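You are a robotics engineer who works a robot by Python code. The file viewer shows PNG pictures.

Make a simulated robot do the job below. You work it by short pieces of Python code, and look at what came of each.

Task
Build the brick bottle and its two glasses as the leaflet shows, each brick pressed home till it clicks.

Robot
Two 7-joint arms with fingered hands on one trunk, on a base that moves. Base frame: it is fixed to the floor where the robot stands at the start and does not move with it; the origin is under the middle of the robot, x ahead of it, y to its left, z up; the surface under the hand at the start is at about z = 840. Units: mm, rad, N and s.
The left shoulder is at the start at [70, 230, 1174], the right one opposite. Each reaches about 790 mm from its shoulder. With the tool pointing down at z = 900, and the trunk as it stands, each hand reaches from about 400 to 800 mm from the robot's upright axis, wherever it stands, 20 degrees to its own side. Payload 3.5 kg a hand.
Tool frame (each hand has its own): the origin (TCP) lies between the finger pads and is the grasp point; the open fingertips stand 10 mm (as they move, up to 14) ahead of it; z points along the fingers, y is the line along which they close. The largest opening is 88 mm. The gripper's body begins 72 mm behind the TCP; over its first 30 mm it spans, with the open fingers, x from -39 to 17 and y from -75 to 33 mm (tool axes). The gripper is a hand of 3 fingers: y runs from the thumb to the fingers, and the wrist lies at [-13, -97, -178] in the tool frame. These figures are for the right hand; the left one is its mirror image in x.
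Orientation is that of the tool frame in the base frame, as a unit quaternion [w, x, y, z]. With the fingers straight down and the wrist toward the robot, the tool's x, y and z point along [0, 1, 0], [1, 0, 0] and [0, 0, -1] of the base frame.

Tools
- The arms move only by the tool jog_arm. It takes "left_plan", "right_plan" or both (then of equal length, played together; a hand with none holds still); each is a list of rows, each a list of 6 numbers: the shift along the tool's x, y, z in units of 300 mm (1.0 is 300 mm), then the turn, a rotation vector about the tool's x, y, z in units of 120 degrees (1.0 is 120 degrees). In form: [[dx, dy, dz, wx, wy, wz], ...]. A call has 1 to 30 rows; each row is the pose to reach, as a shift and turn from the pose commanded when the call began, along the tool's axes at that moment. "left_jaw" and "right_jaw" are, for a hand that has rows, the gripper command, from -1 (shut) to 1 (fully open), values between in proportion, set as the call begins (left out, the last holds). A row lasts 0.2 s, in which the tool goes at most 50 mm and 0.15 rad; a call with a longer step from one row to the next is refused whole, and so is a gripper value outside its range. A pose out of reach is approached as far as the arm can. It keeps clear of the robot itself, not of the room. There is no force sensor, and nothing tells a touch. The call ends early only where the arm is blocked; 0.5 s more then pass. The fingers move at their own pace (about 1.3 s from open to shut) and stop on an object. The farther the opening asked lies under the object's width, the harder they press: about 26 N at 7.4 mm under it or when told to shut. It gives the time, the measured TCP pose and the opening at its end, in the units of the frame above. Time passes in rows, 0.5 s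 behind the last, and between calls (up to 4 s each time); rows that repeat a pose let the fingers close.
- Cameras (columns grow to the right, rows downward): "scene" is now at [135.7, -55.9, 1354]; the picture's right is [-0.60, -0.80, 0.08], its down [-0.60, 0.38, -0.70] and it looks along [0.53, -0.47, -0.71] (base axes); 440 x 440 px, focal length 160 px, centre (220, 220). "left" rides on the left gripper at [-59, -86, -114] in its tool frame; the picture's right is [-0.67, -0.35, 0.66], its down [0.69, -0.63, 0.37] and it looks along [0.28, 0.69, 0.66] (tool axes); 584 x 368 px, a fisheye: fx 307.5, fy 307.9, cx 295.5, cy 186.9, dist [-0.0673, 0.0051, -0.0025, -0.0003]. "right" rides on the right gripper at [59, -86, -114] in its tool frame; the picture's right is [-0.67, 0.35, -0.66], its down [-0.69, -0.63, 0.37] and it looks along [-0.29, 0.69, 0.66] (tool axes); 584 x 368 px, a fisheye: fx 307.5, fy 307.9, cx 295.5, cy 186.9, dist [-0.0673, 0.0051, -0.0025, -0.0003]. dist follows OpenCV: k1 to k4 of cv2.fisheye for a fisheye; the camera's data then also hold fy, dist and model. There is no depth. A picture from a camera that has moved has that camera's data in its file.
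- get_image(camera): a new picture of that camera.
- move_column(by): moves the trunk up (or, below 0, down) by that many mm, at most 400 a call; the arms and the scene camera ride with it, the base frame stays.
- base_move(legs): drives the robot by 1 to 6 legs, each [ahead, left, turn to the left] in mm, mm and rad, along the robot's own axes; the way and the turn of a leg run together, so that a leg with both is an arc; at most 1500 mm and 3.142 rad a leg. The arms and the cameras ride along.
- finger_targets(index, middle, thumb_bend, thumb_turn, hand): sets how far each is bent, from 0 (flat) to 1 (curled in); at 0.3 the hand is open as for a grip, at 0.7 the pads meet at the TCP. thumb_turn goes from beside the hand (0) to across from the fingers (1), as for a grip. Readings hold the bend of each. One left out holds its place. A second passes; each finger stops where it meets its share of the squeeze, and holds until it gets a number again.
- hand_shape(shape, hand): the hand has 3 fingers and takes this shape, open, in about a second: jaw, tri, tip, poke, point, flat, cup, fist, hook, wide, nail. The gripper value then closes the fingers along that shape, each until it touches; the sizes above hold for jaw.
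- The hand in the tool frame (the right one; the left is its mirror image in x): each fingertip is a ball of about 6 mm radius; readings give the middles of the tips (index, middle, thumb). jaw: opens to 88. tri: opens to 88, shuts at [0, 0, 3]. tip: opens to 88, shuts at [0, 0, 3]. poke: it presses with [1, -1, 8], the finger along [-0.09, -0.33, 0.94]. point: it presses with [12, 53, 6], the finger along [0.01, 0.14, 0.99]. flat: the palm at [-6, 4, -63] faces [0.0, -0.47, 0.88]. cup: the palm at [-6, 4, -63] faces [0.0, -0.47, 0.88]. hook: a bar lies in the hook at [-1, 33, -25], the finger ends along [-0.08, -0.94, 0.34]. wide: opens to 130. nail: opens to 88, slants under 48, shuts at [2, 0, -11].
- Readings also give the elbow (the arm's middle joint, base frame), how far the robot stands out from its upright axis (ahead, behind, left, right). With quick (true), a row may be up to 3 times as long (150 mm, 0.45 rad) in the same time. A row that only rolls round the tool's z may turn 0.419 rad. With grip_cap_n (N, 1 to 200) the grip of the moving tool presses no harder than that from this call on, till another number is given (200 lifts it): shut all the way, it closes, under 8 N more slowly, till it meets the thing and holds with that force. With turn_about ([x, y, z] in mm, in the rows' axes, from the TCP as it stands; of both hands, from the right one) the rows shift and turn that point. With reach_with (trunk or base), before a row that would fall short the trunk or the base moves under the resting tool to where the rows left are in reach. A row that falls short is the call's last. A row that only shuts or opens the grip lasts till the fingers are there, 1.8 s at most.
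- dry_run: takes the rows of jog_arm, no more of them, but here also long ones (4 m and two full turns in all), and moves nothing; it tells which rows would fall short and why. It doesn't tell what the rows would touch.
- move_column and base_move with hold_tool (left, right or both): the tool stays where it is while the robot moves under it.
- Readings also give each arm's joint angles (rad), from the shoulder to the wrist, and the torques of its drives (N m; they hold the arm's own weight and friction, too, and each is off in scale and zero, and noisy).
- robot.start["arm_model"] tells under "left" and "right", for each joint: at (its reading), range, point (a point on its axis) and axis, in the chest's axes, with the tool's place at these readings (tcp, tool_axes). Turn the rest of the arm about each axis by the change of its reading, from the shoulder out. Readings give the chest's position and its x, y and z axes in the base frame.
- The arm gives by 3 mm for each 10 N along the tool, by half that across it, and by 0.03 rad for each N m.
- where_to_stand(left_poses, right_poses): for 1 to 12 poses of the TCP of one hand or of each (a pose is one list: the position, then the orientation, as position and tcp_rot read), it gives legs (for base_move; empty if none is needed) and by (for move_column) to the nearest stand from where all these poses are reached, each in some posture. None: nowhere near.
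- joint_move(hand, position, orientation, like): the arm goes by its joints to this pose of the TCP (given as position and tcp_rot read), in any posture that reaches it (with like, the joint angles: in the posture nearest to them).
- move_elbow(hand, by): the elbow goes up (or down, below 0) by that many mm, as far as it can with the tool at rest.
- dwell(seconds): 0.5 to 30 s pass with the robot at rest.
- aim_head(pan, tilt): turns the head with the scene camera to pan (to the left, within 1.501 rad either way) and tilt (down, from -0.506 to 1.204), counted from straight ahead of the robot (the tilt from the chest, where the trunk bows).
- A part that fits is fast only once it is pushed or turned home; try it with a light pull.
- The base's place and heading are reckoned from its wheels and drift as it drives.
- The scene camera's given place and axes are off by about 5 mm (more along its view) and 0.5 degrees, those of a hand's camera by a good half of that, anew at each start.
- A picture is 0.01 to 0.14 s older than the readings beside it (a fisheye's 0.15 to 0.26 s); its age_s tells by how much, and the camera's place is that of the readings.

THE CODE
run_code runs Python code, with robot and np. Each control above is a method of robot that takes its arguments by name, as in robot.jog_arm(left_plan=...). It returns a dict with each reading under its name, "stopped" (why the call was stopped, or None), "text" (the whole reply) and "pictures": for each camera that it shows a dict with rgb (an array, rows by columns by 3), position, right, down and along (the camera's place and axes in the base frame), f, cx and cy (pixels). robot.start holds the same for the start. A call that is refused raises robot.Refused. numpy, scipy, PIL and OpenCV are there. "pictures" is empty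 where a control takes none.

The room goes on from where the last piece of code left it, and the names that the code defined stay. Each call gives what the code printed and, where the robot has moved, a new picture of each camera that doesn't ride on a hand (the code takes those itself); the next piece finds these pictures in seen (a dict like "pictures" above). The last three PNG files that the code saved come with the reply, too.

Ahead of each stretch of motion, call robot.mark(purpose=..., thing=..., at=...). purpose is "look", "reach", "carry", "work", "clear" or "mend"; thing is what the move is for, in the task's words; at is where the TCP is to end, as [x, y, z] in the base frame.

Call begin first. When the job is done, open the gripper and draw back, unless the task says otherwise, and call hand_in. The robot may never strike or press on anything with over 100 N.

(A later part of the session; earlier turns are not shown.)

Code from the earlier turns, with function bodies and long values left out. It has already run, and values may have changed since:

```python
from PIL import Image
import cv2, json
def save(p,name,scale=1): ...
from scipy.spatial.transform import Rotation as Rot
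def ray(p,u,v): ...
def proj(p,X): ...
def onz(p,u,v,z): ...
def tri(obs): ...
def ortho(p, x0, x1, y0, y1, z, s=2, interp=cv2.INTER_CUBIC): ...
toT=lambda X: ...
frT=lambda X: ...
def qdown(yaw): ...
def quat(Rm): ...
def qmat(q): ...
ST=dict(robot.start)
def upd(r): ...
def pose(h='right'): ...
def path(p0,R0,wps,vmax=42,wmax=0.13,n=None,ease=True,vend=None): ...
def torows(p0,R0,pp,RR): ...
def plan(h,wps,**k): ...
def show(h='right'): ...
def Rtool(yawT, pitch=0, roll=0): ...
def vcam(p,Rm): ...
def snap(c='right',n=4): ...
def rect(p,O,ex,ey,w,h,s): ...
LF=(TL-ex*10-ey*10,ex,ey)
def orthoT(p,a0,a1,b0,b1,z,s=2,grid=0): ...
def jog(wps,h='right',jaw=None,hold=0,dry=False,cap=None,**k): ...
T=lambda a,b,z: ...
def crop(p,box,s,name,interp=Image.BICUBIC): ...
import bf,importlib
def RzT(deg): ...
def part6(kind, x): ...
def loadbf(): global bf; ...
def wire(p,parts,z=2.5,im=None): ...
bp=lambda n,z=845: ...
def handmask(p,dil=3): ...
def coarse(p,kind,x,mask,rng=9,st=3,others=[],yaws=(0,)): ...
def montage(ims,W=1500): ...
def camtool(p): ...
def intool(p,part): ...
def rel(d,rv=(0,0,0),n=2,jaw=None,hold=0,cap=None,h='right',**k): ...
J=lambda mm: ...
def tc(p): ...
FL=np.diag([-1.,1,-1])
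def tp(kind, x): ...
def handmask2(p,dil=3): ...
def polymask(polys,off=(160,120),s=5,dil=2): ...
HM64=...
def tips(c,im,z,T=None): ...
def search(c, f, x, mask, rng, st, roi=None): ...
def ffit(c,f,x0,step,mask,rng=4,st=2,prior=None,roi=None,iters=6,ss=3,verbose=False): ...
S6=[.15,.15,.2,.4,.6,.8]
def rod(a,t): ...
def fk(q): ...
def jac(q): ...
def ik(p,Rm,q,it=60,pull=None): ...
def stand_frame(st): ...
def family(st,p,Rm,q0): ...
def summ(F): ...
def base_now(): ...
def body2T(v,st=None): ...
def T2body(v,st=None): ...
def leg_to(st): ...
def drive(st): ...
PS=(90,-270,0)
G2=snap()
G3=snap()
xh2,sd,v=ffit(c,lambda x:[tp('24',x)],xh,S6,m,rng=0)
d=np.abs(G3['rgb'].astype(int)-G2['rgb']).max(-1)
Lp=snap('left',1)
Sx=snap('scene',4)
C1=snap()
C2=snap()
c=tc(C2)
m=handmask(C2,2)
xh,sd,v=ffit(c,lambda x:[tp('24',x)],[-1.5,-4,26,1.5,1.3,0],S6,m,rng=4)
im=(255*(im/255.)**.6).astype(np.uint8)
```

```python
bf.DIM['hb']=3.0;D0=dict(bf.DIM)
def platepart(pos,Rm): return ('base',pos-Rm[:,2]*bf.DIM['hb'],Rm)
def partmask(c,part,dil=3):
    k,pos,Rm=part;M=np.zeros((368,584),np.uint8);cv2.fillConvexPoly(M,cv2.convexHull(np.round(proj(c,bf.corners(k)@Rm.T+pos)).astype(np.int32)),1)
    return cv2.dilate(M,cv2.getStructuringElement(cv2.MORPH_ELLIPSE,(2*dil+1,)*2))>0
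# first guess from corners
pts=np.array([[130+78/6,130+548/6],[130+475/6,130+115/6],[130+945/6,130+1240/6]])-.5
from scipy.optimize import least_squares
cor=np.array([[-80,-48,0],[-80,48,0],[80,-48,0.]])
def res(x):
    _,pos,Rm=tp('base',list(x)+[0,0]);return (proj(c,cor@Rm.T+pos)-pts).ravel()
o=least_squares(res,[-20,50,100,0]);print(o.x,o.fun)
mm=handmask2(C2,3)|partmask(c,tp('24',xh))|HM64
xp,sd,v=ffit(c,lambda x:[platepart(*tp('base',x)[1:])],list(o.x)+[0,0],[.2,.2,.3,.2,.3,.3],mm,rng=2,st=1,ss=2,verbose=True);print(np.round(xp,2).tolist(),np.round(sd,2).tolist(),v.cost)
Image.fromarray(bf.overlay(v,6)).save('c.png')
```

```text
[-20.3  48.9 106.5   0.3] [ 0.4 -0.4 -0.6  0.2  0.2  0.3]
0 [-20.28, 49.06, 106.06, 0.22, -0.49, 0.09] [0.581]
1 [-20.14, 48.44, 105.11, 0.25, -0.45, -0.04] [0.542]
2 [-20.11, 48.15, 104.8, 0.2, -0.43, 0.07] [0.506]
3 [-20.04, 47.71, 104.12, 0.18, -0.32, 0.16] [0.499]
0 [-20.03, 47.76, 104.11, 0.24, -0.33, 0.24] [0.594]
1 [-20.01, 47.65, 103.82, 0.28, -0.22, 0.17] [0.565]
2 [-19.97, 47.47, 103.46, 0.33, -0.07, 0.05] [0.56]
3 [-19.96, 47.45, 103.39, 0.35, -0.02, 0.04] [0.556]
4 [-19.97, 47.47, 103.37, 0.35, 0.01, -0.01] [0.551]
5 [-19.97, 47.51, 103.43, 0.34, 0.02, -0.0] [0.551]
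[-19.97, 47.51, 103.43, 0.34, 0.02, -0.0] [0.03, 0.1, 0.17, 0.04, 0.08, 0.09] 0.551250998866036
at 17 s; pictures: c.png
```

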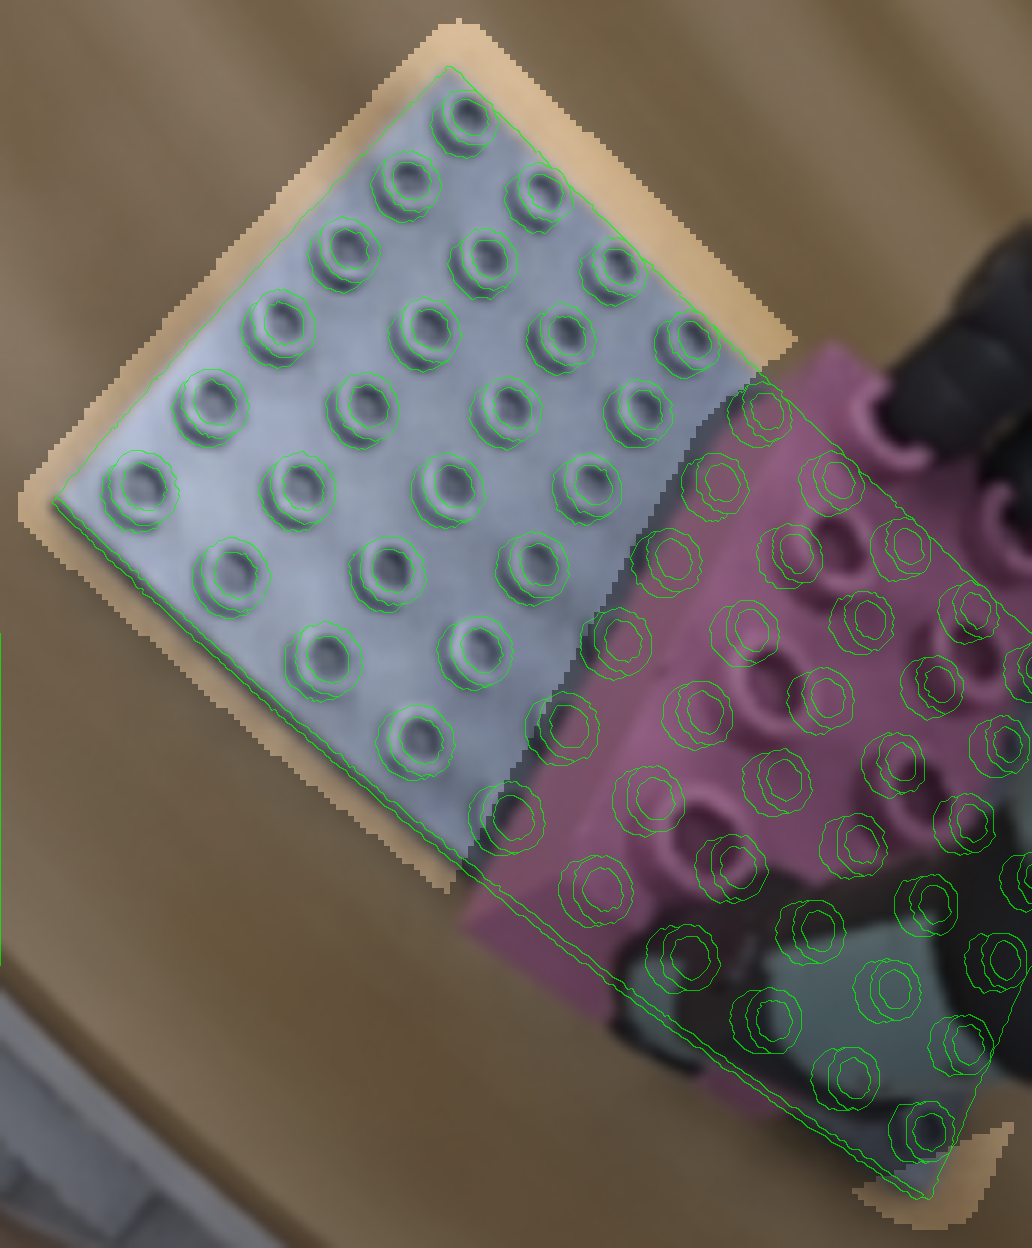

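```python
H=19.2
SLOT={ # kind, X, Y, Z, yaw on the plate
's2a':('24',-16,0,0,0),'s2b':('24',-48,0,0,0),
's3p':('24',-32,16,H,90),'s3w':('24',-32,-16,H,90),
's4p':('24',-32,16,2*H,90),'s4w':('22',-48,-16,2*H,0),'s4r':('22',-16,-16,2*H,0),
's5p':('24',-32,16,3*H,90),'s5w':('24',-32,-16,3*H,90),
's6r':('slope',-16,0,4*H,0),'s6l':('slope',-48,0,4*H,180),
's7a':('22',-32,0,5*H,0),'s7b':('round',-32,0,6*H,0),'s7c':('round',-32,0,7*H,0),
's8f':('rplate',48,32,0,0),'s8n':('rplate',48,-32,0,0),
's9f':('round',48,32,6.4,0),'s9n':('round',48,-32,6.4,0),
's10f':('22',48,32,6.4+H,0),'s10n':('22',48,-32,6.4+H,0)}
def slotpart(n,pos,Rm,dz=0):
    k,X,Y,Z,yw=SLOT[n];return (k,pos+Rm@np.array([X,Y,Z+dz]),Rm@Rot.from_euler('z',yw,degrees=True).as_matrix())
def need(held,tgt):
    k,ph,Rh=held;_,pt,Rt=tgt
    syms={'24':[0,180],'slope':[0]}.get(k,[0,90,180,270])
    Rs=[Rt@Rot.from_euler('z',s,degrees=True).as_matrix()@Rh.T for s in syms];Rm=min(Rs,key=lambda r:Rot.from_matrix(r).magnitude())
    return pt-Rm@ph,Rm
def relpath(wps,jaw=None,hold=0,cap=None,**k):
    rows=torows(np.zeros(3),np.eye(3),*path(np.zeros(3),np.eye(3),wps,**k));rows+=[rows[-1]]*hold
    a=dict(right_plan=rows)
    if jaw is not None:a['right_jaw']=float(jaw)
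    if cap is not None:a['grip_cap_n']=cap
    return upd(robot.jog_arm(**a))
_,pp,Rp=tp('base',xp)
t1,R1=need(tp('24',xh),slotpart('s2a',pp,Rp,dz=9));print(t1,np.degrees(Rot.from_matrix(R1).as_rotvec()))
relpath([(t1-[0,3,14],R1),(t1,R1)]);show();print(ST['right_fingertips'])
C3=snap();crop((255*(C3['rgb']/255.)**.7).astype(np.uint8),(110,100,360,368),5,'o.png')
```

```text
[-3.7 49.8 67.7] [-5.7  5.2  1.8]
right t=18.8 pos [ 289.9 -832.1  880.4] T [ 554.1 -685.1  880.4] yawT 3.5 z-axis [ 119.   57. -991.] open 43.6 q [0.129, 1.532, -0.267, 1.936, 1.304, -0.709, 0.756] base [-5.2, -281.4, -0.347]
[[3.5, 27.8, 3.2], [-8.9, 31.6, 4.6], [0.1, -33.3, 1.6]]
at 19 s; pictures: scene, o.png
```

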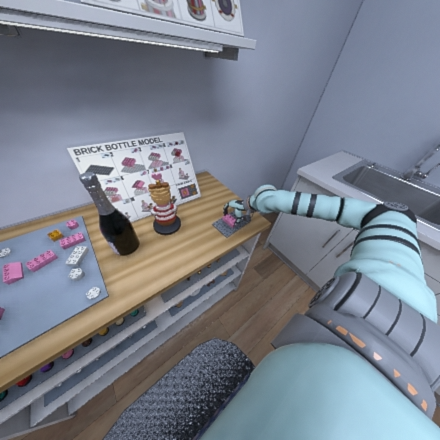

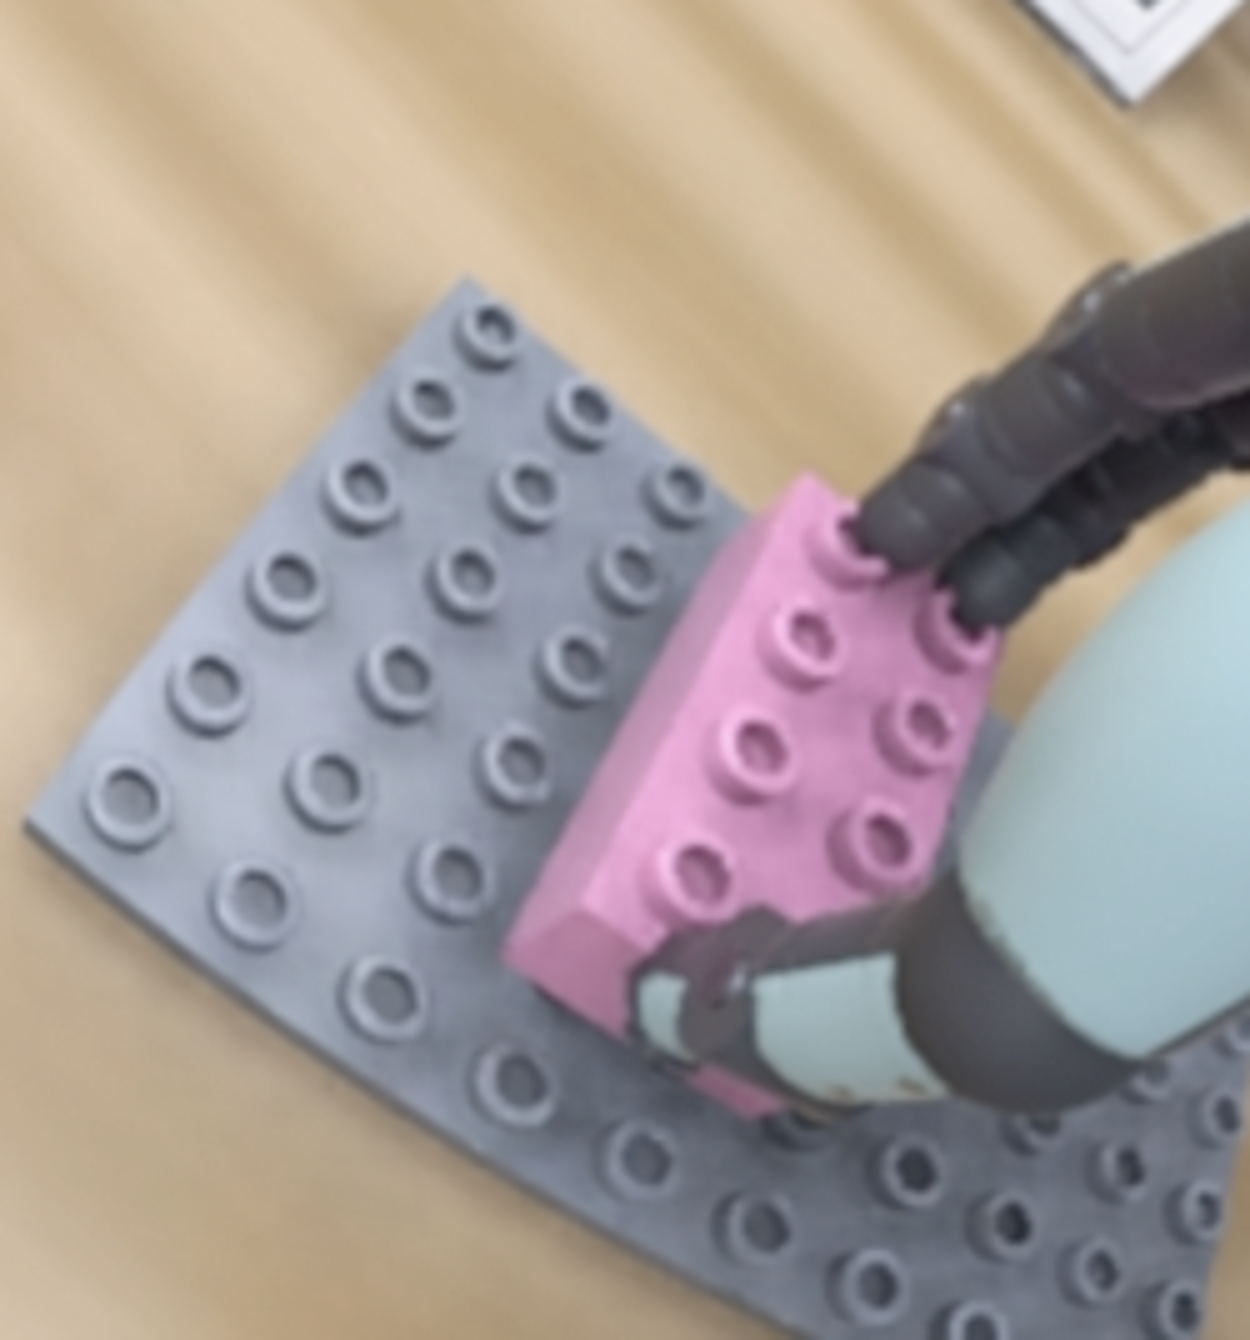

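```python
def ell(r): return cv2.getStructuringElement(cv2.MORPH_ELLIPSE,(2*r+1,)*2)
def hmask(p,dil=2):
    c=tc(p);im=cv2.GaussianBlur(p['rgb'].astype(np.float32),(0,0),.8);r,g,b=im[...,0],im[...,1],im[...,2]
    teal=((g>r*1.1+2)&(b-g<0.55*(g-r)+1)).astype(np.uint8);teal[:120]=0;teal[:,:205]=0
    teal=cv2.morphologyEx(teal,cv2.MORPH_OPEN,ell(1))
    env=np.zeros_like(teal);T3=np.array(p['st']['right_fingertips'],float)
    th=proj(c,T3[2]+[0,0,5]);m=np.zeros_like(teal)
    cv2.fillConvexPoly(env,cv2.convexHull(np.array([th+[-18,-18],th+[-18,18],th+[10,26],[340,335],[420,280],[400,180],[330,200],th+[10,-30]]).astype(np.int32)),1)
    dark=((im.max(-1)<105)&(b-r<0.16*b)&(r-g<0.3*r)).astype(np.uint8)
    t=teal&env
    m|=t|(dark&env&cv2.dilate(t,ell(17)))
    m=cv2.morphologyEx(m,cv2.MORPH_CLOSE,ell(5))
    fe=np.zeros_like(teal)
    for i in(0,1):
        a=proj(c,T3[i]+[0,0,4]);b_=proj(c,T3[i]*[1,.5,1]+[0,22,-32]);k=np.array([[385,150],[390,165]][i])
        for u,w in((a,b_),(b_,k)): cv2.line(fe,tuple(u.astype(int)),tuple(w.astype(int)),1,34)
    m|=fe&((im.max(-1)<125)&(b-r<0.2*b)&(r-g<0.33*r)).astype(np.uint8)
    cv2.fillPoly(m,[np.array([[372,150],[385,131],[410,133],[450,152],[500,198],[530,180],[584,160],[584,368],[448,368],[420,310],[405,262],[380,190]])],1)
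    m=cv2.morphologyEx(m,cv2.MORPH_CLOSE,ell(3))
    return cv2.dilate(m,ell(dil))>0
def p2x(pos,Rm):
    A=Rm@FL;z=A[:,2];rv=np.cross([0,0,1],z);rv*=np.arcsin(min(1,np.linalg.norm(rv)))/max(np.linalg.norm(rv),1e-9)
    yaw=Rot.from_matrix(Rot.from_rotvec(rv).as_matrix().T@A).as_rotvec()[2]
    return np.r_[pos,np.degrees([yaw,rv[0],rv[1]])]
def moved(x,t,Rm):
    _,pos,Rx=tp('base',x);return p2x(Rm.T@(pos-t),Rm.T@Rx)
def inplate(held,xp):
    _,pp,Rp=tp('base',xp);k,ph,Rh=held;A=Rp.T@Rh
    return Rp.T@(ph-pp),np.degrees([np.arctan2(-A[0,1],A[1,1]),-A[1,2],A[0,2]])
r2=lambda x:np.round(x,2).tolist()
c=tc(C3);m=hmask(C3)
xh,sd,vh=ffit(c,lambda x:[tp('24',x)],xh,S6,m,rng=2,st=1);print(r2(xh),r2(sd),vh.cost)
x0=moved(xp,t1,R1);print(r2(x0))
xp,sd,v=ffit(c,lambda x:[platepart(*tp('base',x)[1:])],x0,[.15,.15,.2,.15,.2,.2],m|partmask(c,tp('24',xh)),rng=2,st=1,ss=2);print(r2(xp),r2(sd),v.cost)
print([r2(q) for q in inplate(tp('24',xh),xp)])
Image.fromarray(montage([bf.overlay(v,4),bf.overlay(vh,4)],1700)).save('c.png')
```

```text
[-2.53, -4.52, 26.49, -1.03, 6.84, -6.84] [0.08, 0.16, 0.18, 0.07, 0.12, 0.11] 0.5774069537618989
[-19.51, -5.21, 33.76, -1.46, 5.62, -5.28]
[-20.86, -4.83, 34.12, -1.27, 5.36, -5.15] [0.02, 0.02, 0.03, 0.02, 0.04, 0.03] 0.582468001647032
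[[-17.58, -0.09, 9.24], [-0.27, -1.52, -1.65]]
at 19 s; pictures: c.png
```

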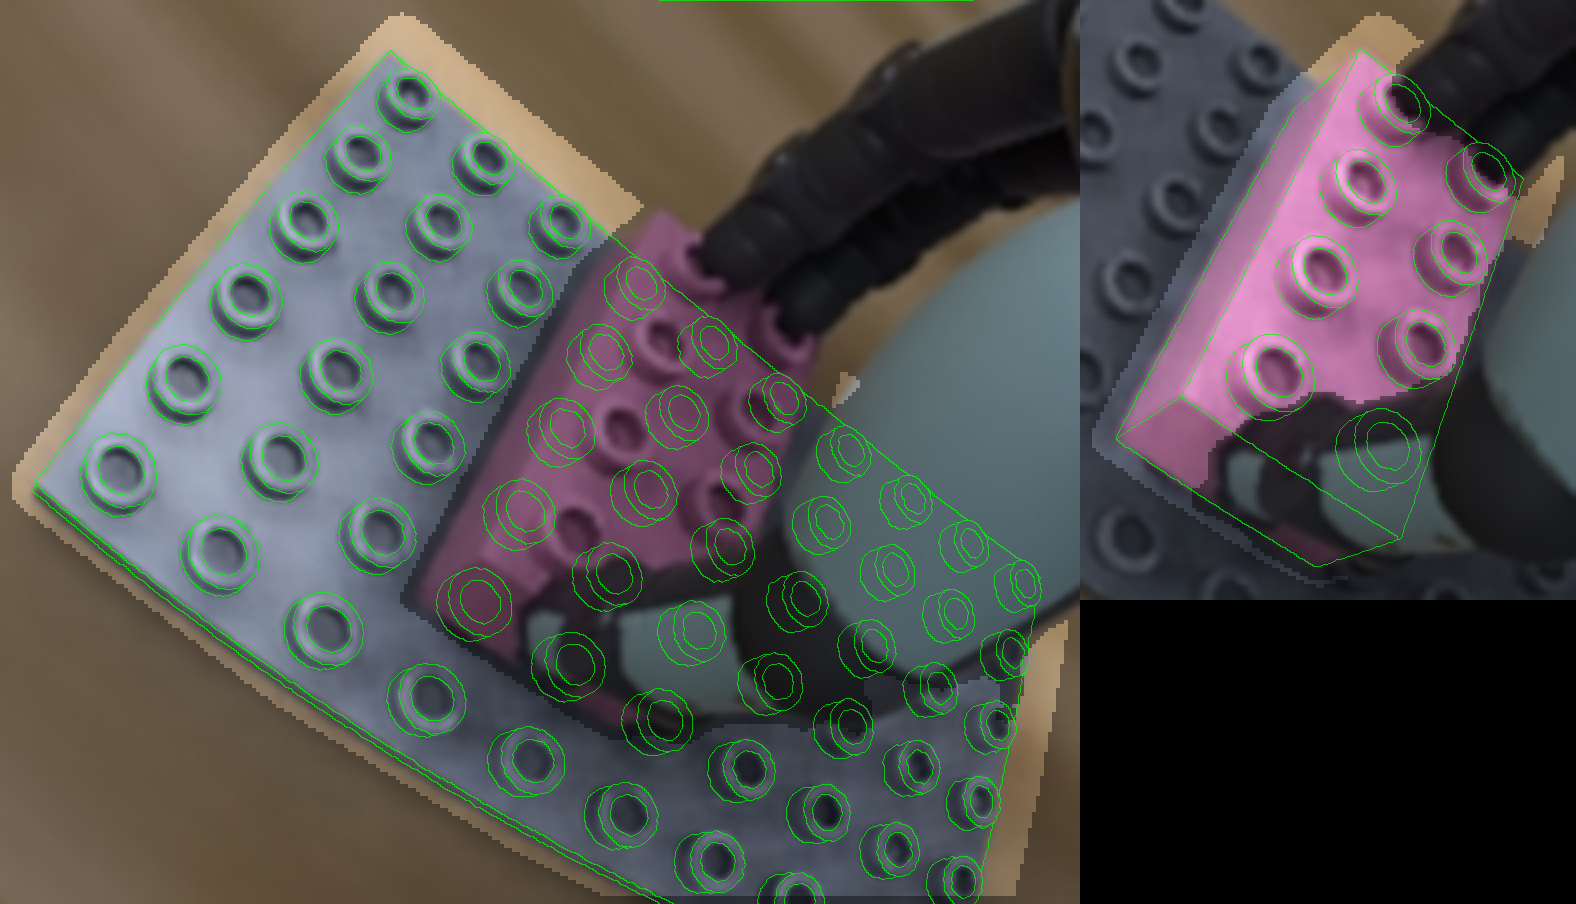

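```python
_,pp,Rp=tp('base',xp)
ta,Ra=need(tp('24',xh),slotpart('s2a',pp,Rp,dz=6.5));tb,Rb=need(tp('24',xh),slotpart('s2a',pp,Rp,dz=-1))
def rowsT(lst): return [list(map(float,np.r_[t/300,Rot.from_matrix(Rm).as_rotvec()/(2*np.pi/3)])) for t,Rm in lst]
robot.mark(purpose='work',thing='pink 2x4 brick',at=list(pose()[0]+pose()[1]@tb))
upd(robot.jog_arm(right_plan=rowsT([(ta,Ra),(ta*.6+tb*.4,Ra),(ta*.25+tb*.75,Ra),(tb,Rb)])));show();print(ST['right_fingertips'],ST['right_joint torques'])
C4=snap();c=tc(C4);m=hmask(C4)
xh,sd,vh=ffit(c,lambda x:[tp('24',x)],xh,S6,m,rng=3,st=1.5);print(r2(xh),r2(sd),vh.cost)
x0=moved(xp,tb,Rb);print(r2(x0))
xp,sd,v=ffit(c,lambda x:[platepart(*tp('base',x)[1:])],x0,[.15,.15,.2,.15,.2,.2],m|partmask(c,tp('24',xh)),rng=2,st=1,ss=2);print(r2(xp),r2(sd),v.cost)
print([r2(q) for q in inplate(tp('24',xh),xp)])
Image.fromarray(montage([bf.overlay(v,4),bf.overlay(vh,4)],1700)).save('c.png')
```

```text
right t=20.1 pos [ 289.1 -835.   872. ] T [ 554.3 -688.1  872. ] yawT 3.2 z-axis [ 156.   78. -985.] open 43.6 q [0.098, 1.511, -0.258, 1.911, 1.295, -0.637, 0.709] base [-5.3, -281.5, -0.347]
[[4.3, 27.6, 4.7], [-8.9, 31.6, 4.6], [0.6, -31.3, 2.2]] [2.49, 7.12, 2.3, 1.25, 0.2, -0.31, 0.04]
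[-2.5, -4.64, 26.11, -0.93, 7.29, -6.66] [0.08, 0.16, 0.18, 0.06, 0.12, 0.11] 0.5054111331982384
[-18.3, -4.0, 23.64, -1.03, 6.84, -6.84]
[-17.91, -4.74, 28.03, -1.23, 7.23, -6.89] [0.01, 0.02, 0.03, 0.01, 0.04, 0.03] 0.6030396795384997
[[-15.07, 0.06, 3.75], [-0.28, -0.05, 0.23]]
at 20 s; pictures: scene, c.png
```

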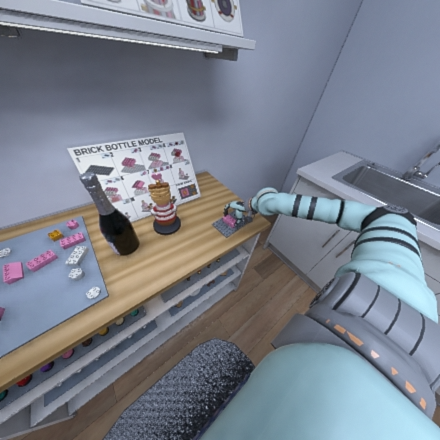

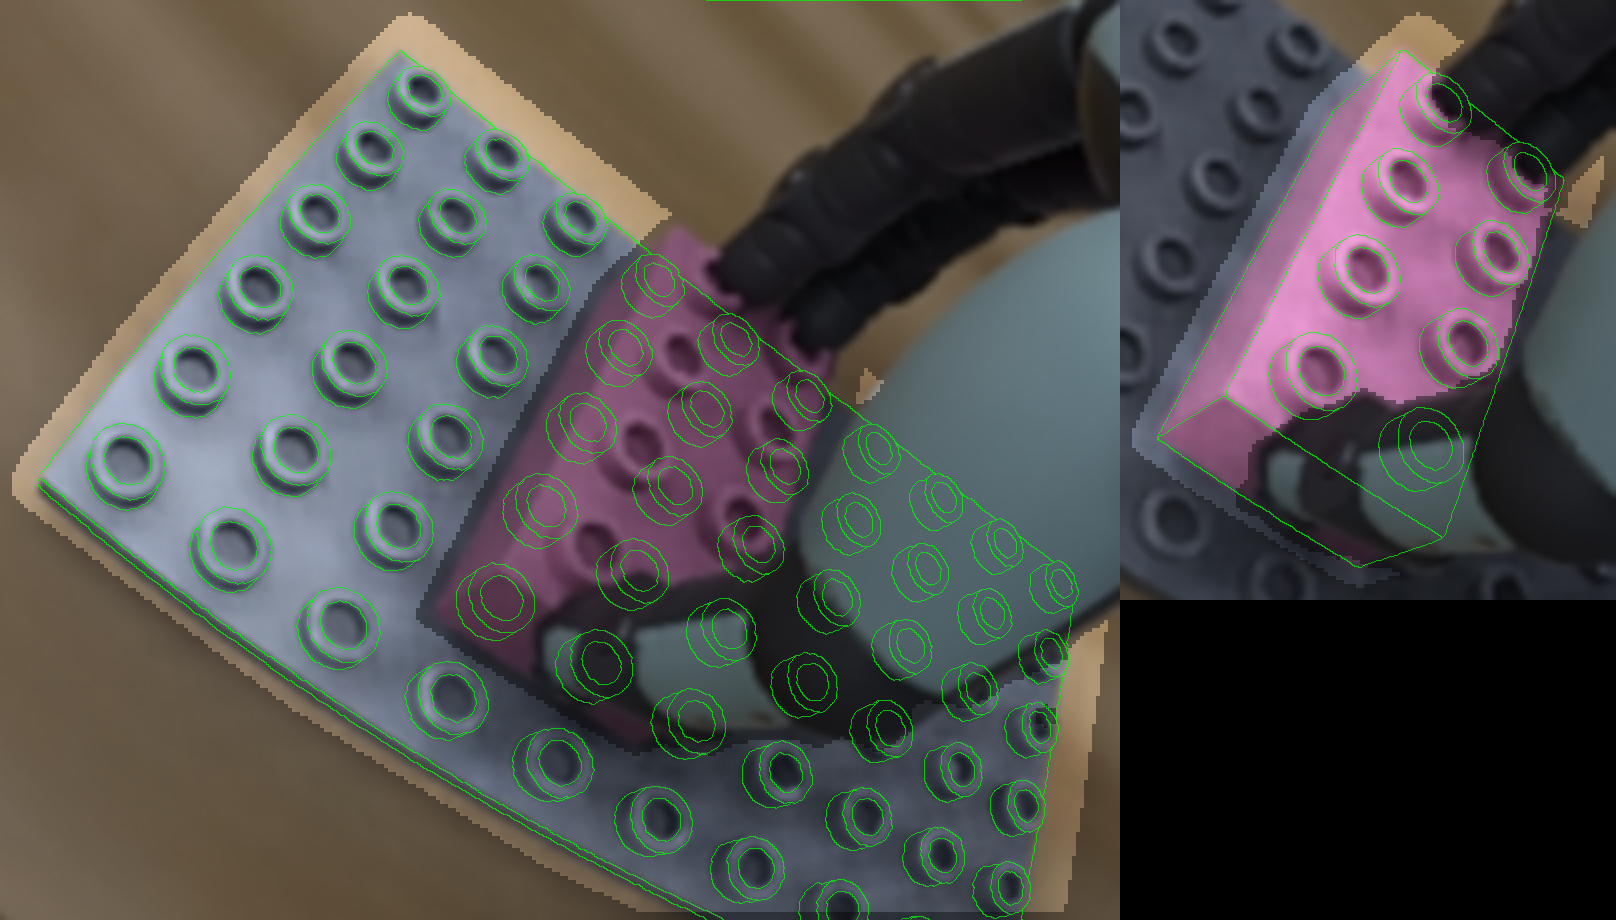

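```python
def measure(kind,xh,xp,built=[],rng=2,showim=True,n=4):
    p=snap('right',n);c=tc(p);m=hmask(p)
    def fb(x):
        _,pp,Rp=tp('base',x);return [platepart(pp,Rp)]+[slotpart(s,pp,Rp) for s in built]
    xh,sd,vh=ffit(c,lambda x:[tp(kind,x)],xh,S6,m,rng=3,st=1.5);print('held',r2(xh),r2(sd),round(vh.cost,2))
    xp,sd,v=ffit(c,fb,xp,[.15,.15,.2,.15,.2,.2],m|partmask(c,tp(kind,xh)),rng=rng,st=1 if rng<=2 else 2,ss=2);print('plate',r2(xp),r2(sd),round(v.cost,2))
    print('in plate',[r2(q) for q in inplate(tp(kind,xh),xp)])
    if showim: Image.fromarray(montage([bf.overlay(v,4),bf.overlay(vh,4)],1800)).save('c.png')
    return xh,xp,p
_,pp,Rp=tp('base',xp);I3=np.eye(3)
sh=Rp@np.array([-1.0,0,0]);dn=-Rp[:,2]
upd(robot.jog_arm(right_plan=rowsT([(sh-2.5*dn,I3),(sh,I3),(sh+2*dn,I3),(sh+3.5*dn,I3)])));show();print(ST['right_fingertips'],ST['right_joint torques'])
xh,xp,C5=measure('24',xh,moved(xp,sh+1.5*dn,I3),rng=3)
```

```text
right t=21.1 pos [ 290.3 -834.1  872. ] T [ 555.1 -686.9  872. ] yawT 3.2 z-axis [ 156.   75. -985.] open 43.7 q [0.099, 1.506, -0.26, 1.911, 1.286, -0.639, 0.714] base [-5.2, -281.5, -0.347]
[[5.2, 28.0, 4.2], [-8.9, 31.6, 4.6], [0.6, -31.3, 2.2]] [1.39, 5.63, 0.31, 0.89, 0.28, -0.78, 0.04]
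held [-2.45, -5.0, 25.6, -1.43, 7.9, -7.94] [0.09, 0.16, 0.18, 0.06, 0.12, 0.12] 0.56
plate [-18.64, -4.87, 26.81, -1.28, 7.26, -6.77] [0.01, 0.02, 0.03, 0.01, 0.04, 0.03] 0.63
in plate [[-15.95, -0.04, 3.08], [0.1, -0.67, -1.15]]
at 21 s; pictures: scene, c.png
```

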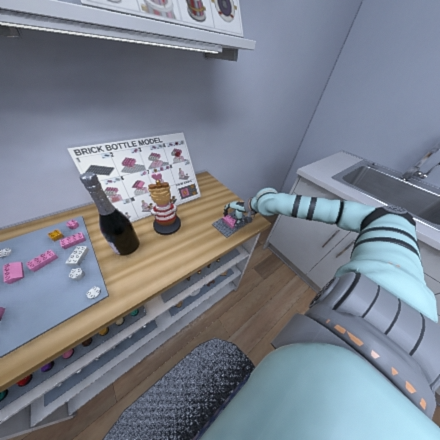

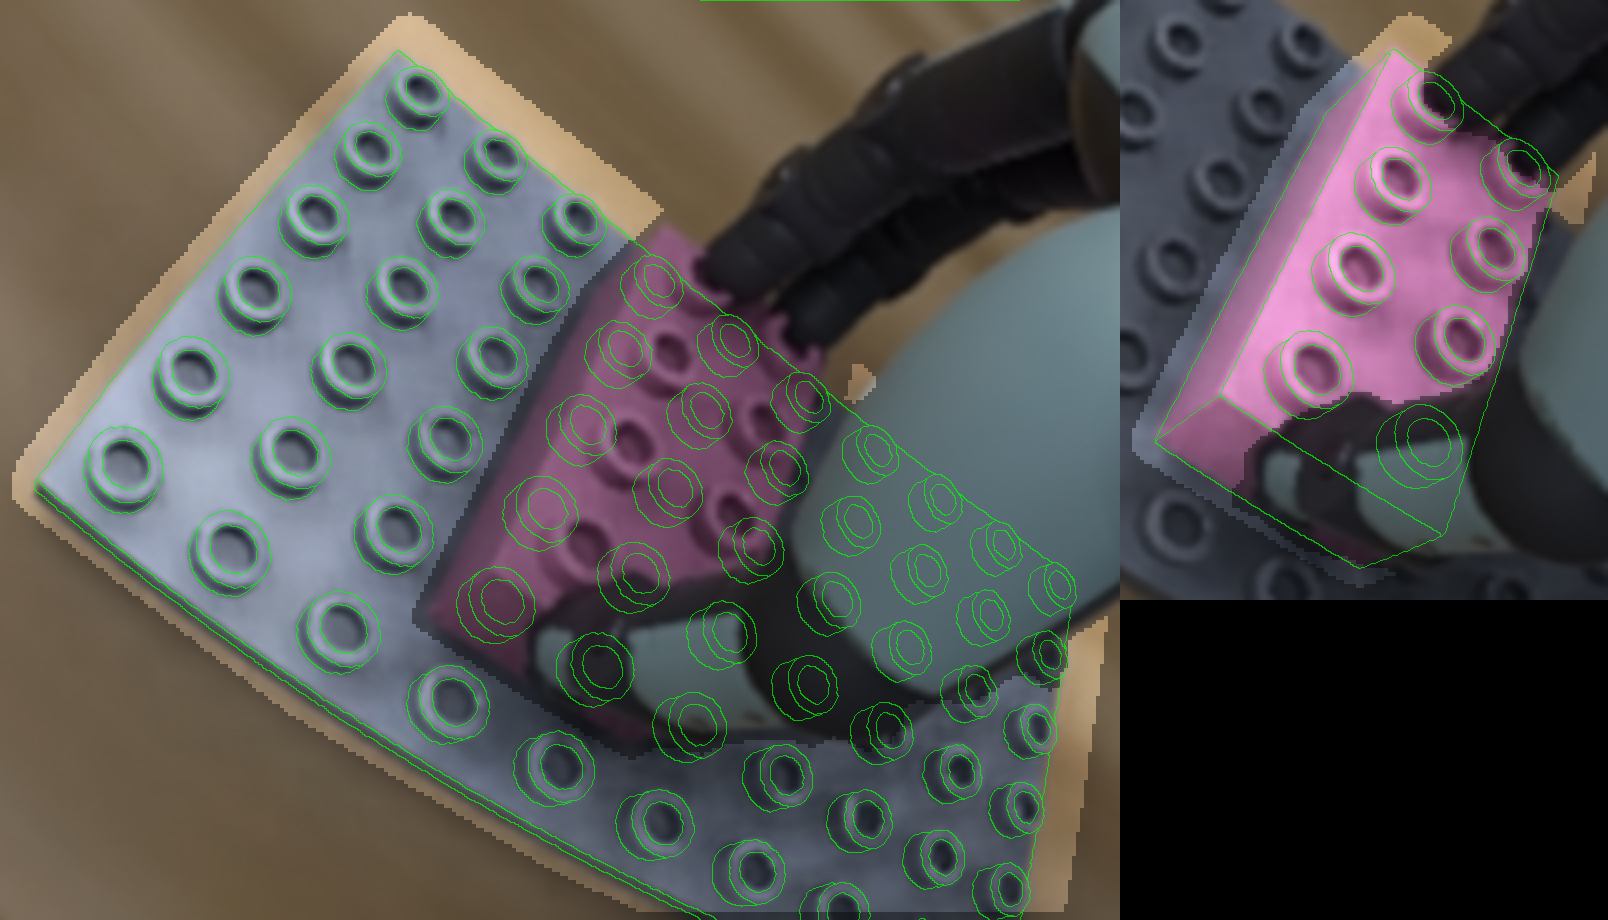

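```python
def force(st0,st=None):
    st=st or ST;q=np.array(st['right_joint angles']);p,Rm,ps,ax=fk(q);Jv=np.cross(ax,p-ps)/1000
    dt=np.array(st['right_joint torques'])-st0['right_joint torques']
    F=np.linalg.lstsq(Jv,dt,rcond=None)[0];return toT(Rot.from_euler('z',0).apply(np.array(st['chest axes']).T@F))
print(force(C3['st'],C4['st']),force(C3['st']))
upd(robot.jog_arm(right_plan=rowsT([(2*dn,I3),(4*dn,I3),(4*dn,I3)])));show();print(ST['right_fingertips'],force(C3['st']))
xh,xp,C6=measure('24',xh,moved(xp,1.5*dn,I3),rng=3)
```

```text
[-5.7  0.8 -2.2] [-1.8  1.7 -9.1]
right t=21.9 pos [ 288.9 -833.7  871.6] T [ 553.7 -687.   871.6] yawT 3.2 z-axis [ 157.   73. -985.] open 42.2 q [0.101, 1.499, -0.262, 1.909, 1.281, -0.637, 0.712] base [-5.2, -281.4, -0.347]
[[5.6, 25.9, 3.1], [-8.9, 31.6, 4.6], [0.6, -31.3, 2.2]] [-6.7  0.7 -9.2]
held [-3.57, -4.65, 25.57, -1.56, 8.39, -11.82] [0.09, 0.16, 0.19, 0.06, 0.12, 0.13] 0.57
plate [-19.45, -4.65, 25.34, -1.26, 7.4, -6.74] [0.01, 0.02, 0.03, 0.01, 0.04, 0.03] 0.62
in plate [[-15.79, 0.26, 1.64], [-0.02, -1.12, -5.03]]
at 22 s; pictures: scene, c.png
```

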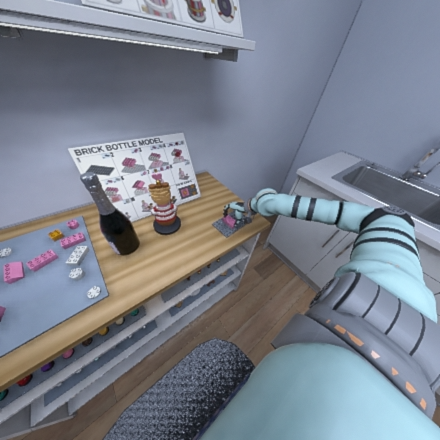

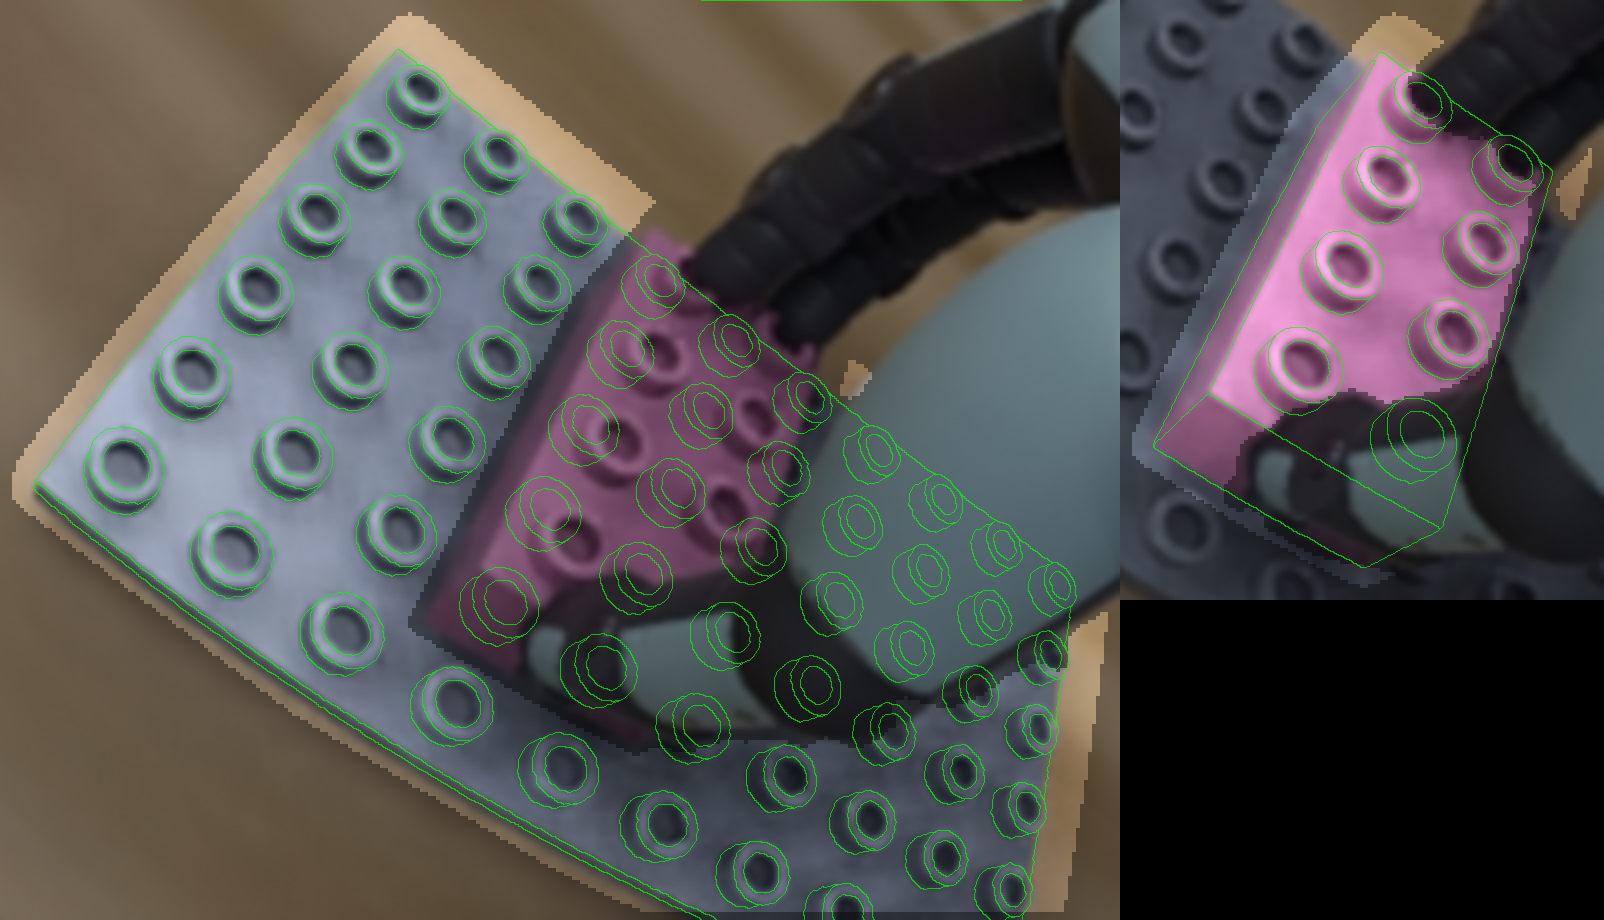

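```python
_,pp,Rp=tp('base',xp);sh=Rp@np.array([2.0,0,0]);dn=-Rp[:,2]
upd(robot.jog_arm(right_plan=rowsT([(sh+1*dn,I3),(sh+3*dn,I3),(sh+4.5*dn,I3)])));show();print(ST['right_fingertips'],force(C3['st']),ST['right_joint torques'])
xh,xp,C7=measure('24',xh*[1,1,1,1,1,.8],moved(xp,sh*.7+1.5*dn,I3),rng=3)
```

```text
right t=22.8 pos [ 288.5 -834.2  871.2] T [ 553.5 -687.6  871.2] yawT 3.3 z-axis [ 167.   76. -983.] open 42.7 q [0.096, 1.497, -0.264, 1.901, 1.281, -0.621, 0.698] base [-5.2, -281.4, -0.347]
[[4.6, 27.3, 2.5], [-8.9, 31.6, 4.6], [0.6, -31.3, 2.2]] [ -2.7  -2.7 -19.2] [-3.97, 4.24, -3.15, -1.66, 0.02, -2.84, -0.23]
held [-3.46, -4.51, 25.6, -1.42, 8.73, -11.53] [0.1, 0.18, 0.2, 0.06, 0.13, 0.14] 0.59
plate [-19.35, -4.47, 25.27, -1.22, 7.76, -6.91] [0.01, 0.02, 0.03, 0.01, 0.03, 0.03] 0.63
in plate [[-15.81, 0.22, 1.57], [-0.09, -1.09, -4.58]]
at 23 s; pictures: scene, c.png
```

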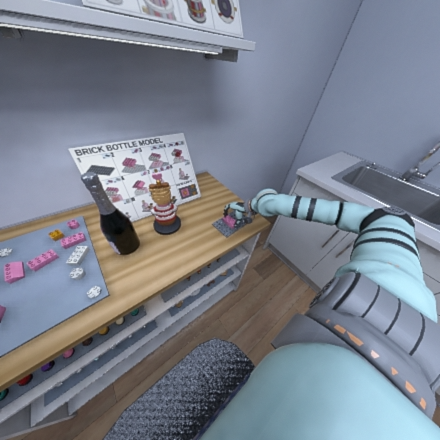

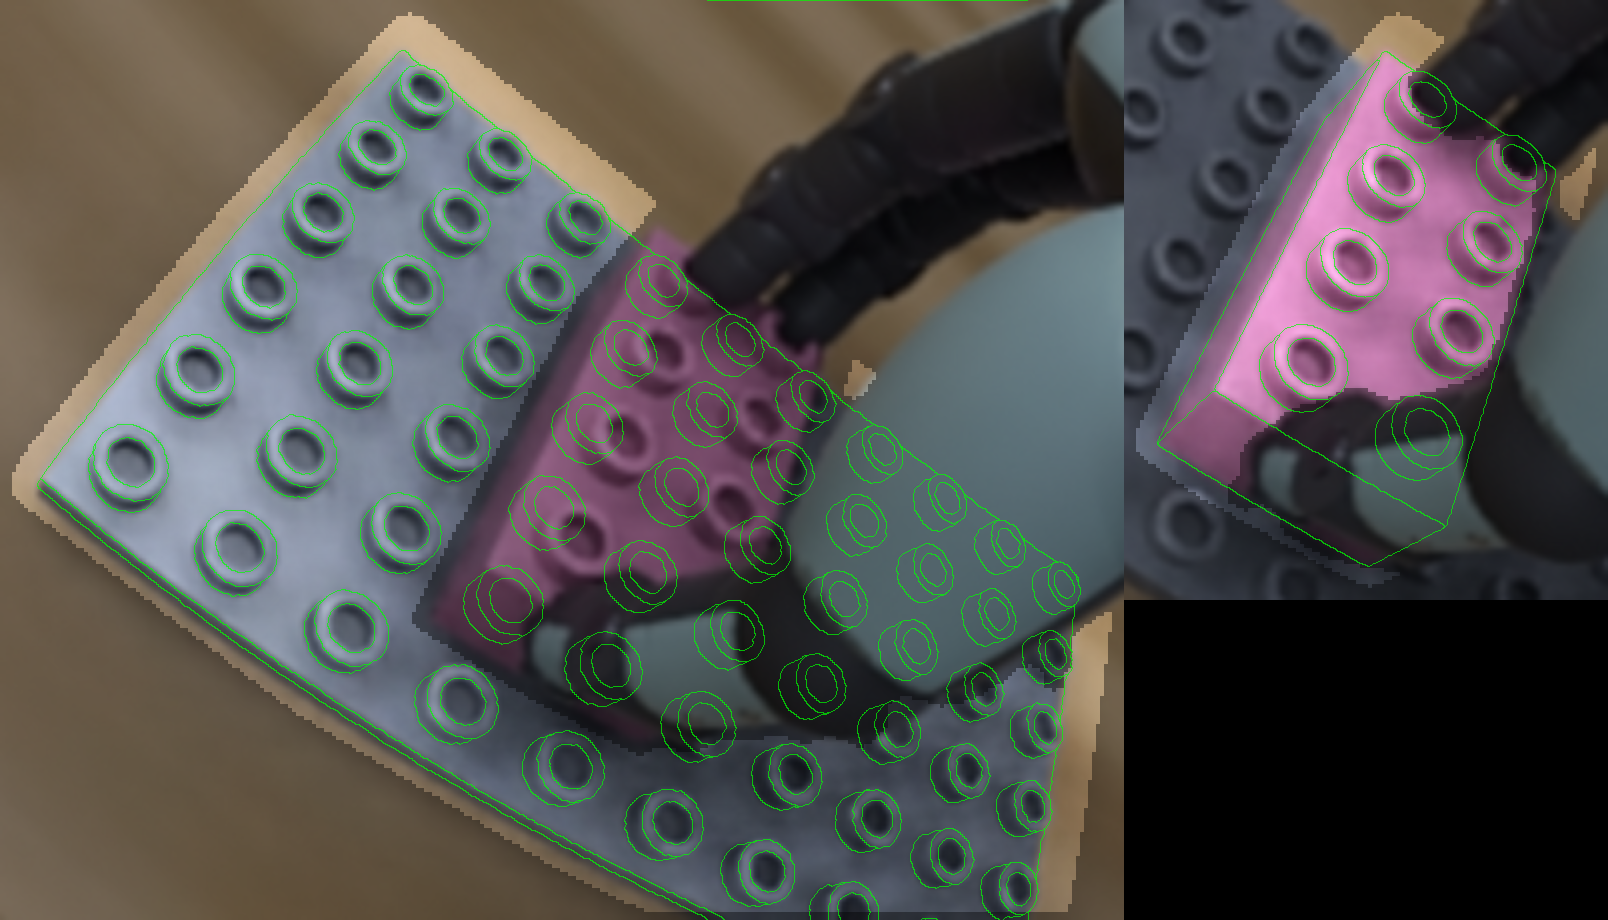

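```python
_,pp,Rp=tp('base',xp);dn=-Rp[:,2]
robot.mark(purpose='mend',thing='pink 2x4 brick',at=list(pose()[0]+[0,0,2]))
t0=-12.5*dn-Rp@np.array([1.5,0,0])
upd(robot.jog_arm(right_plan=rowsT([(t0*.6,I3),(t0,I3)])));show()
# upright, TCP 26 over the slot
tgt=slotpart('s2a',pp,Rp);tq,Rq=need(tp('24',[-1,-2,27,0,0,0]),tgt);tq=tq+1.0*dn;print(tq)
upd(robot.jog_arm(right_plan=rowsT([(-1*dn,I3),(tq*.5-1*dn,Rot.from_rotvec(Rot.from_matrix(Rq).as_rotvec()*.5).as_matrix()),(tq,Rq)]),right_jaw=J(78)));show();print(ST['right_fingertips'])
xh,xp,C8=measure('24',[-1,-2,26,0,0,-2],moved(xp,tq-1*dn,Rq),rng=4)
```

```text
right t=23.7 pos [ 288.8 -834.2  872.3] T [ 553.8 -687.5  872.3] yawT 3.3 z-axis [ 152.   80. -985.] open 42.3 q [0.098, 1.511, -0.26, 1.913, 1.293, -0.637, 0.712] base [-5.2, -281.5, -0.347]
[0.7 0.5 2. ]
right t=24.8 pos [ 290.1 -834.   869.8] T [ 554.9 -686.9  869.8] yawT 4.8 z-axis [   -5.     4. -1000.] open 78.6 q [0.281, 1.499, -0.379, 1.911, 1.346, -0.902, 0.761] base [-5.3, -281.4, -0.347]
[[4.6, 45.8, 1.7], [-9.2, 46.4, 4.2], [0.1, -45.1, 1.9]]
held [-1.43, -1.4, 29.69, -0.36, 1.48, -4.64] [0.12, 0.2, 0.22, 0.07, 0.16, 0.16] 0.63
plate [-17.3, -1.24, 31.36, -0.44, 0.23, -0.2] [0.01, 0.02, 0.03, 0.02, 0.04, 0.03] 0.58
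in plate [[-15.87, -0.05, 1.73], [-0.14, -1.28, -4.43]]
at 25 s; pictures: scene, c.png
```

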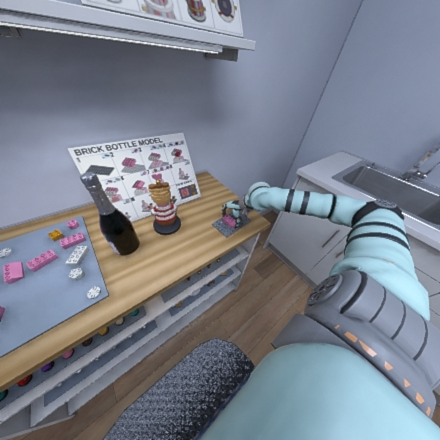

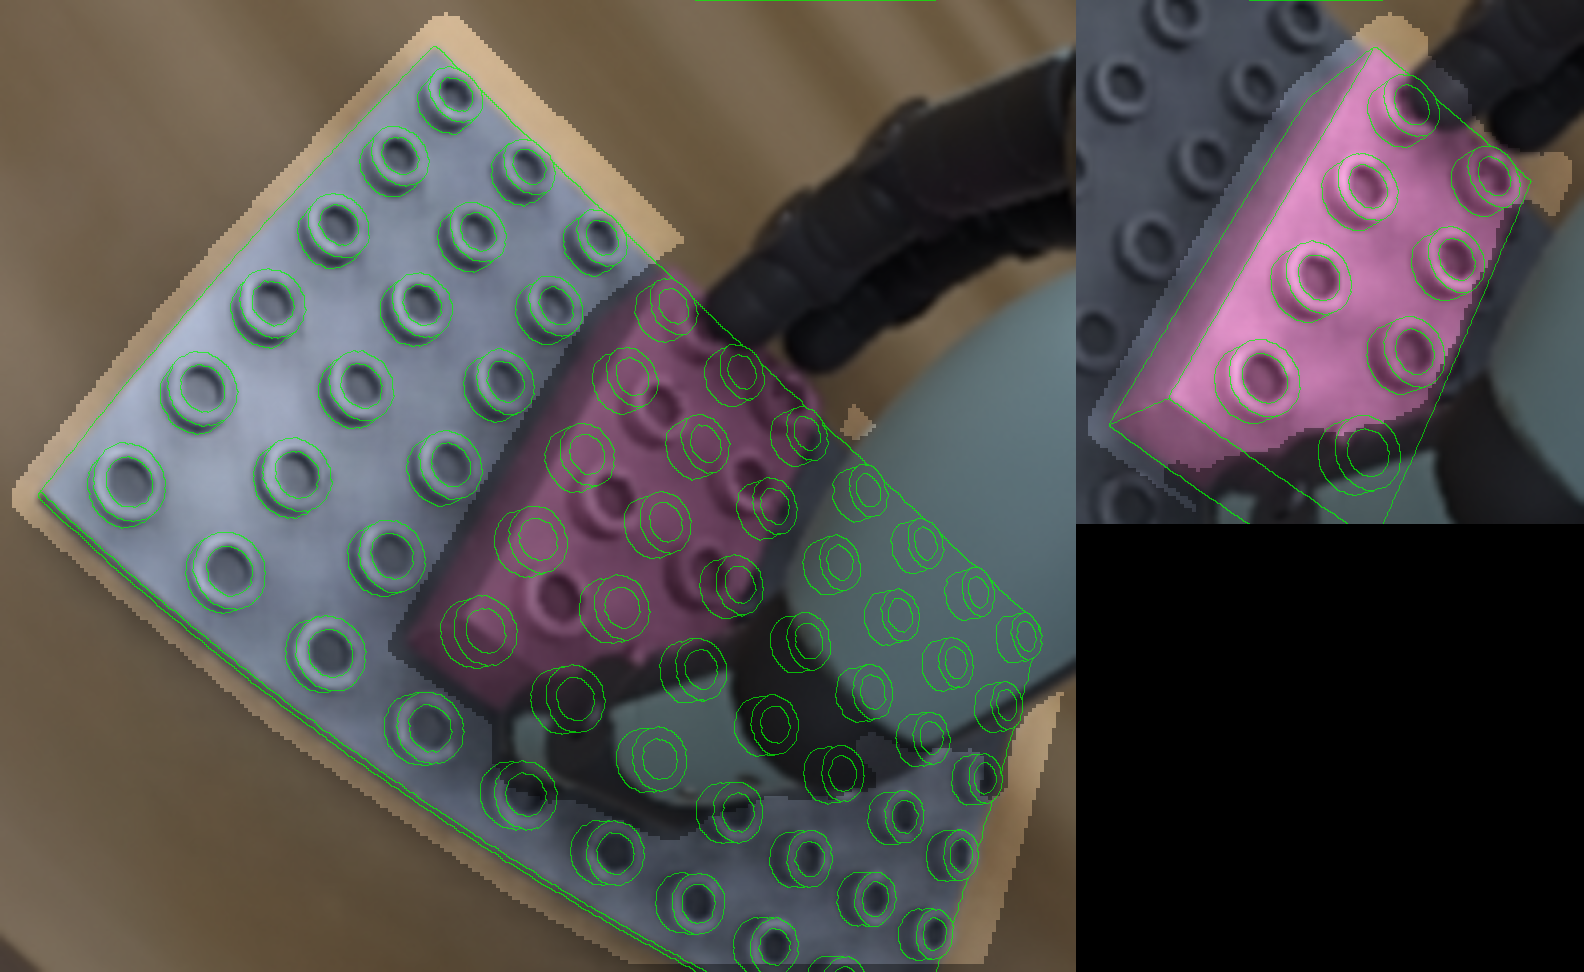

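```python
for n,p in dict(C2=C2,C3=C3,C4=C4,C5=C5,C6=C6,C7=C7,C8=C8).items():
    print(n,camtool(p)[0],p['position'],p['st']['right_position'],p['st']['chest position'],p['age_s'])
print(robot.dry_run(right_plan=[[0,0,0,0,0,0]])['text'])
xh,xp,C9=measure('24',xh,xp,rng=4);print(C9['position'])
crop((255*(C9['rgb']/255.)**.7).astype(np.uint8),(170,140,370,350),6,'o.png')
```

```text
C2 [  59.6  -83.3 -114.8] [ 175.8 -738.7 1062.6] [241.7, -817.1, 947.8] [4.2, -285.8, 1147.6] 0.206
C3 [  59.3  -84.  -114.1] [ 212.2 -758.3  990.4] [289.9, -832.1, 880.4] [4.1, -285.9, 1149.0] 0.201
C4 [  59.7  -85.6 -114.9] [ 205.8 -762.7  981.2] [289.1, -835.0, 872.0] [4.2, -285.7, 1148.0] 0.202
C5 [  58.7  -85.2 -113.7] [ 207.4 -762.3  979.8] [290.3, -834.1, 872.0] [3.9, -285.2, 1148.1] 0.219
C6 [  59.7  -84.9 -114.1] [ 206.4 -760.9  979.7] [288.9, -833.7, 871.6] [2.0, -283.0, 1147.8] 0.22
C7 [  61.1  -84.9 -114. ] [ 205.1 -760.6  978.7] [288.5, -834.2, 871.2] [2.6, -282.2, 1147.7] 0.22
C8 [  60.1  -84.8 -113.6] [ 224.3 -754.5  984. ] [290.1, -834.0, 869.8] [4.6, -285.0, 1147.8] 0.205
every row is in reach
right fingertips at the last pose, as now bent (base frame): [[336.0, -841.0, 865.0], [333.0, -855.0, 864.0], [246.0, -823.0, 867.0]]
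held [-1.45, -1.39, 29.72, -0.35, 1.48, -4.66] [0.12, 0.2, 0.22, 0.07, 0.16, 0.16] 0.64
plate [-17.31, -1.18, 31.4, -0.45, 0.14, -0.24] [0.02, 0.03, 0.03, 0.02, 0.04, 0.03] 0.59
in plate [[-15.86, -0.09, 1.75], [-0.16, -1.37, -4.4]]
[ 224.3 -754.5  984. ]
at 25 s; pictures: scene, c.png, o.png
```

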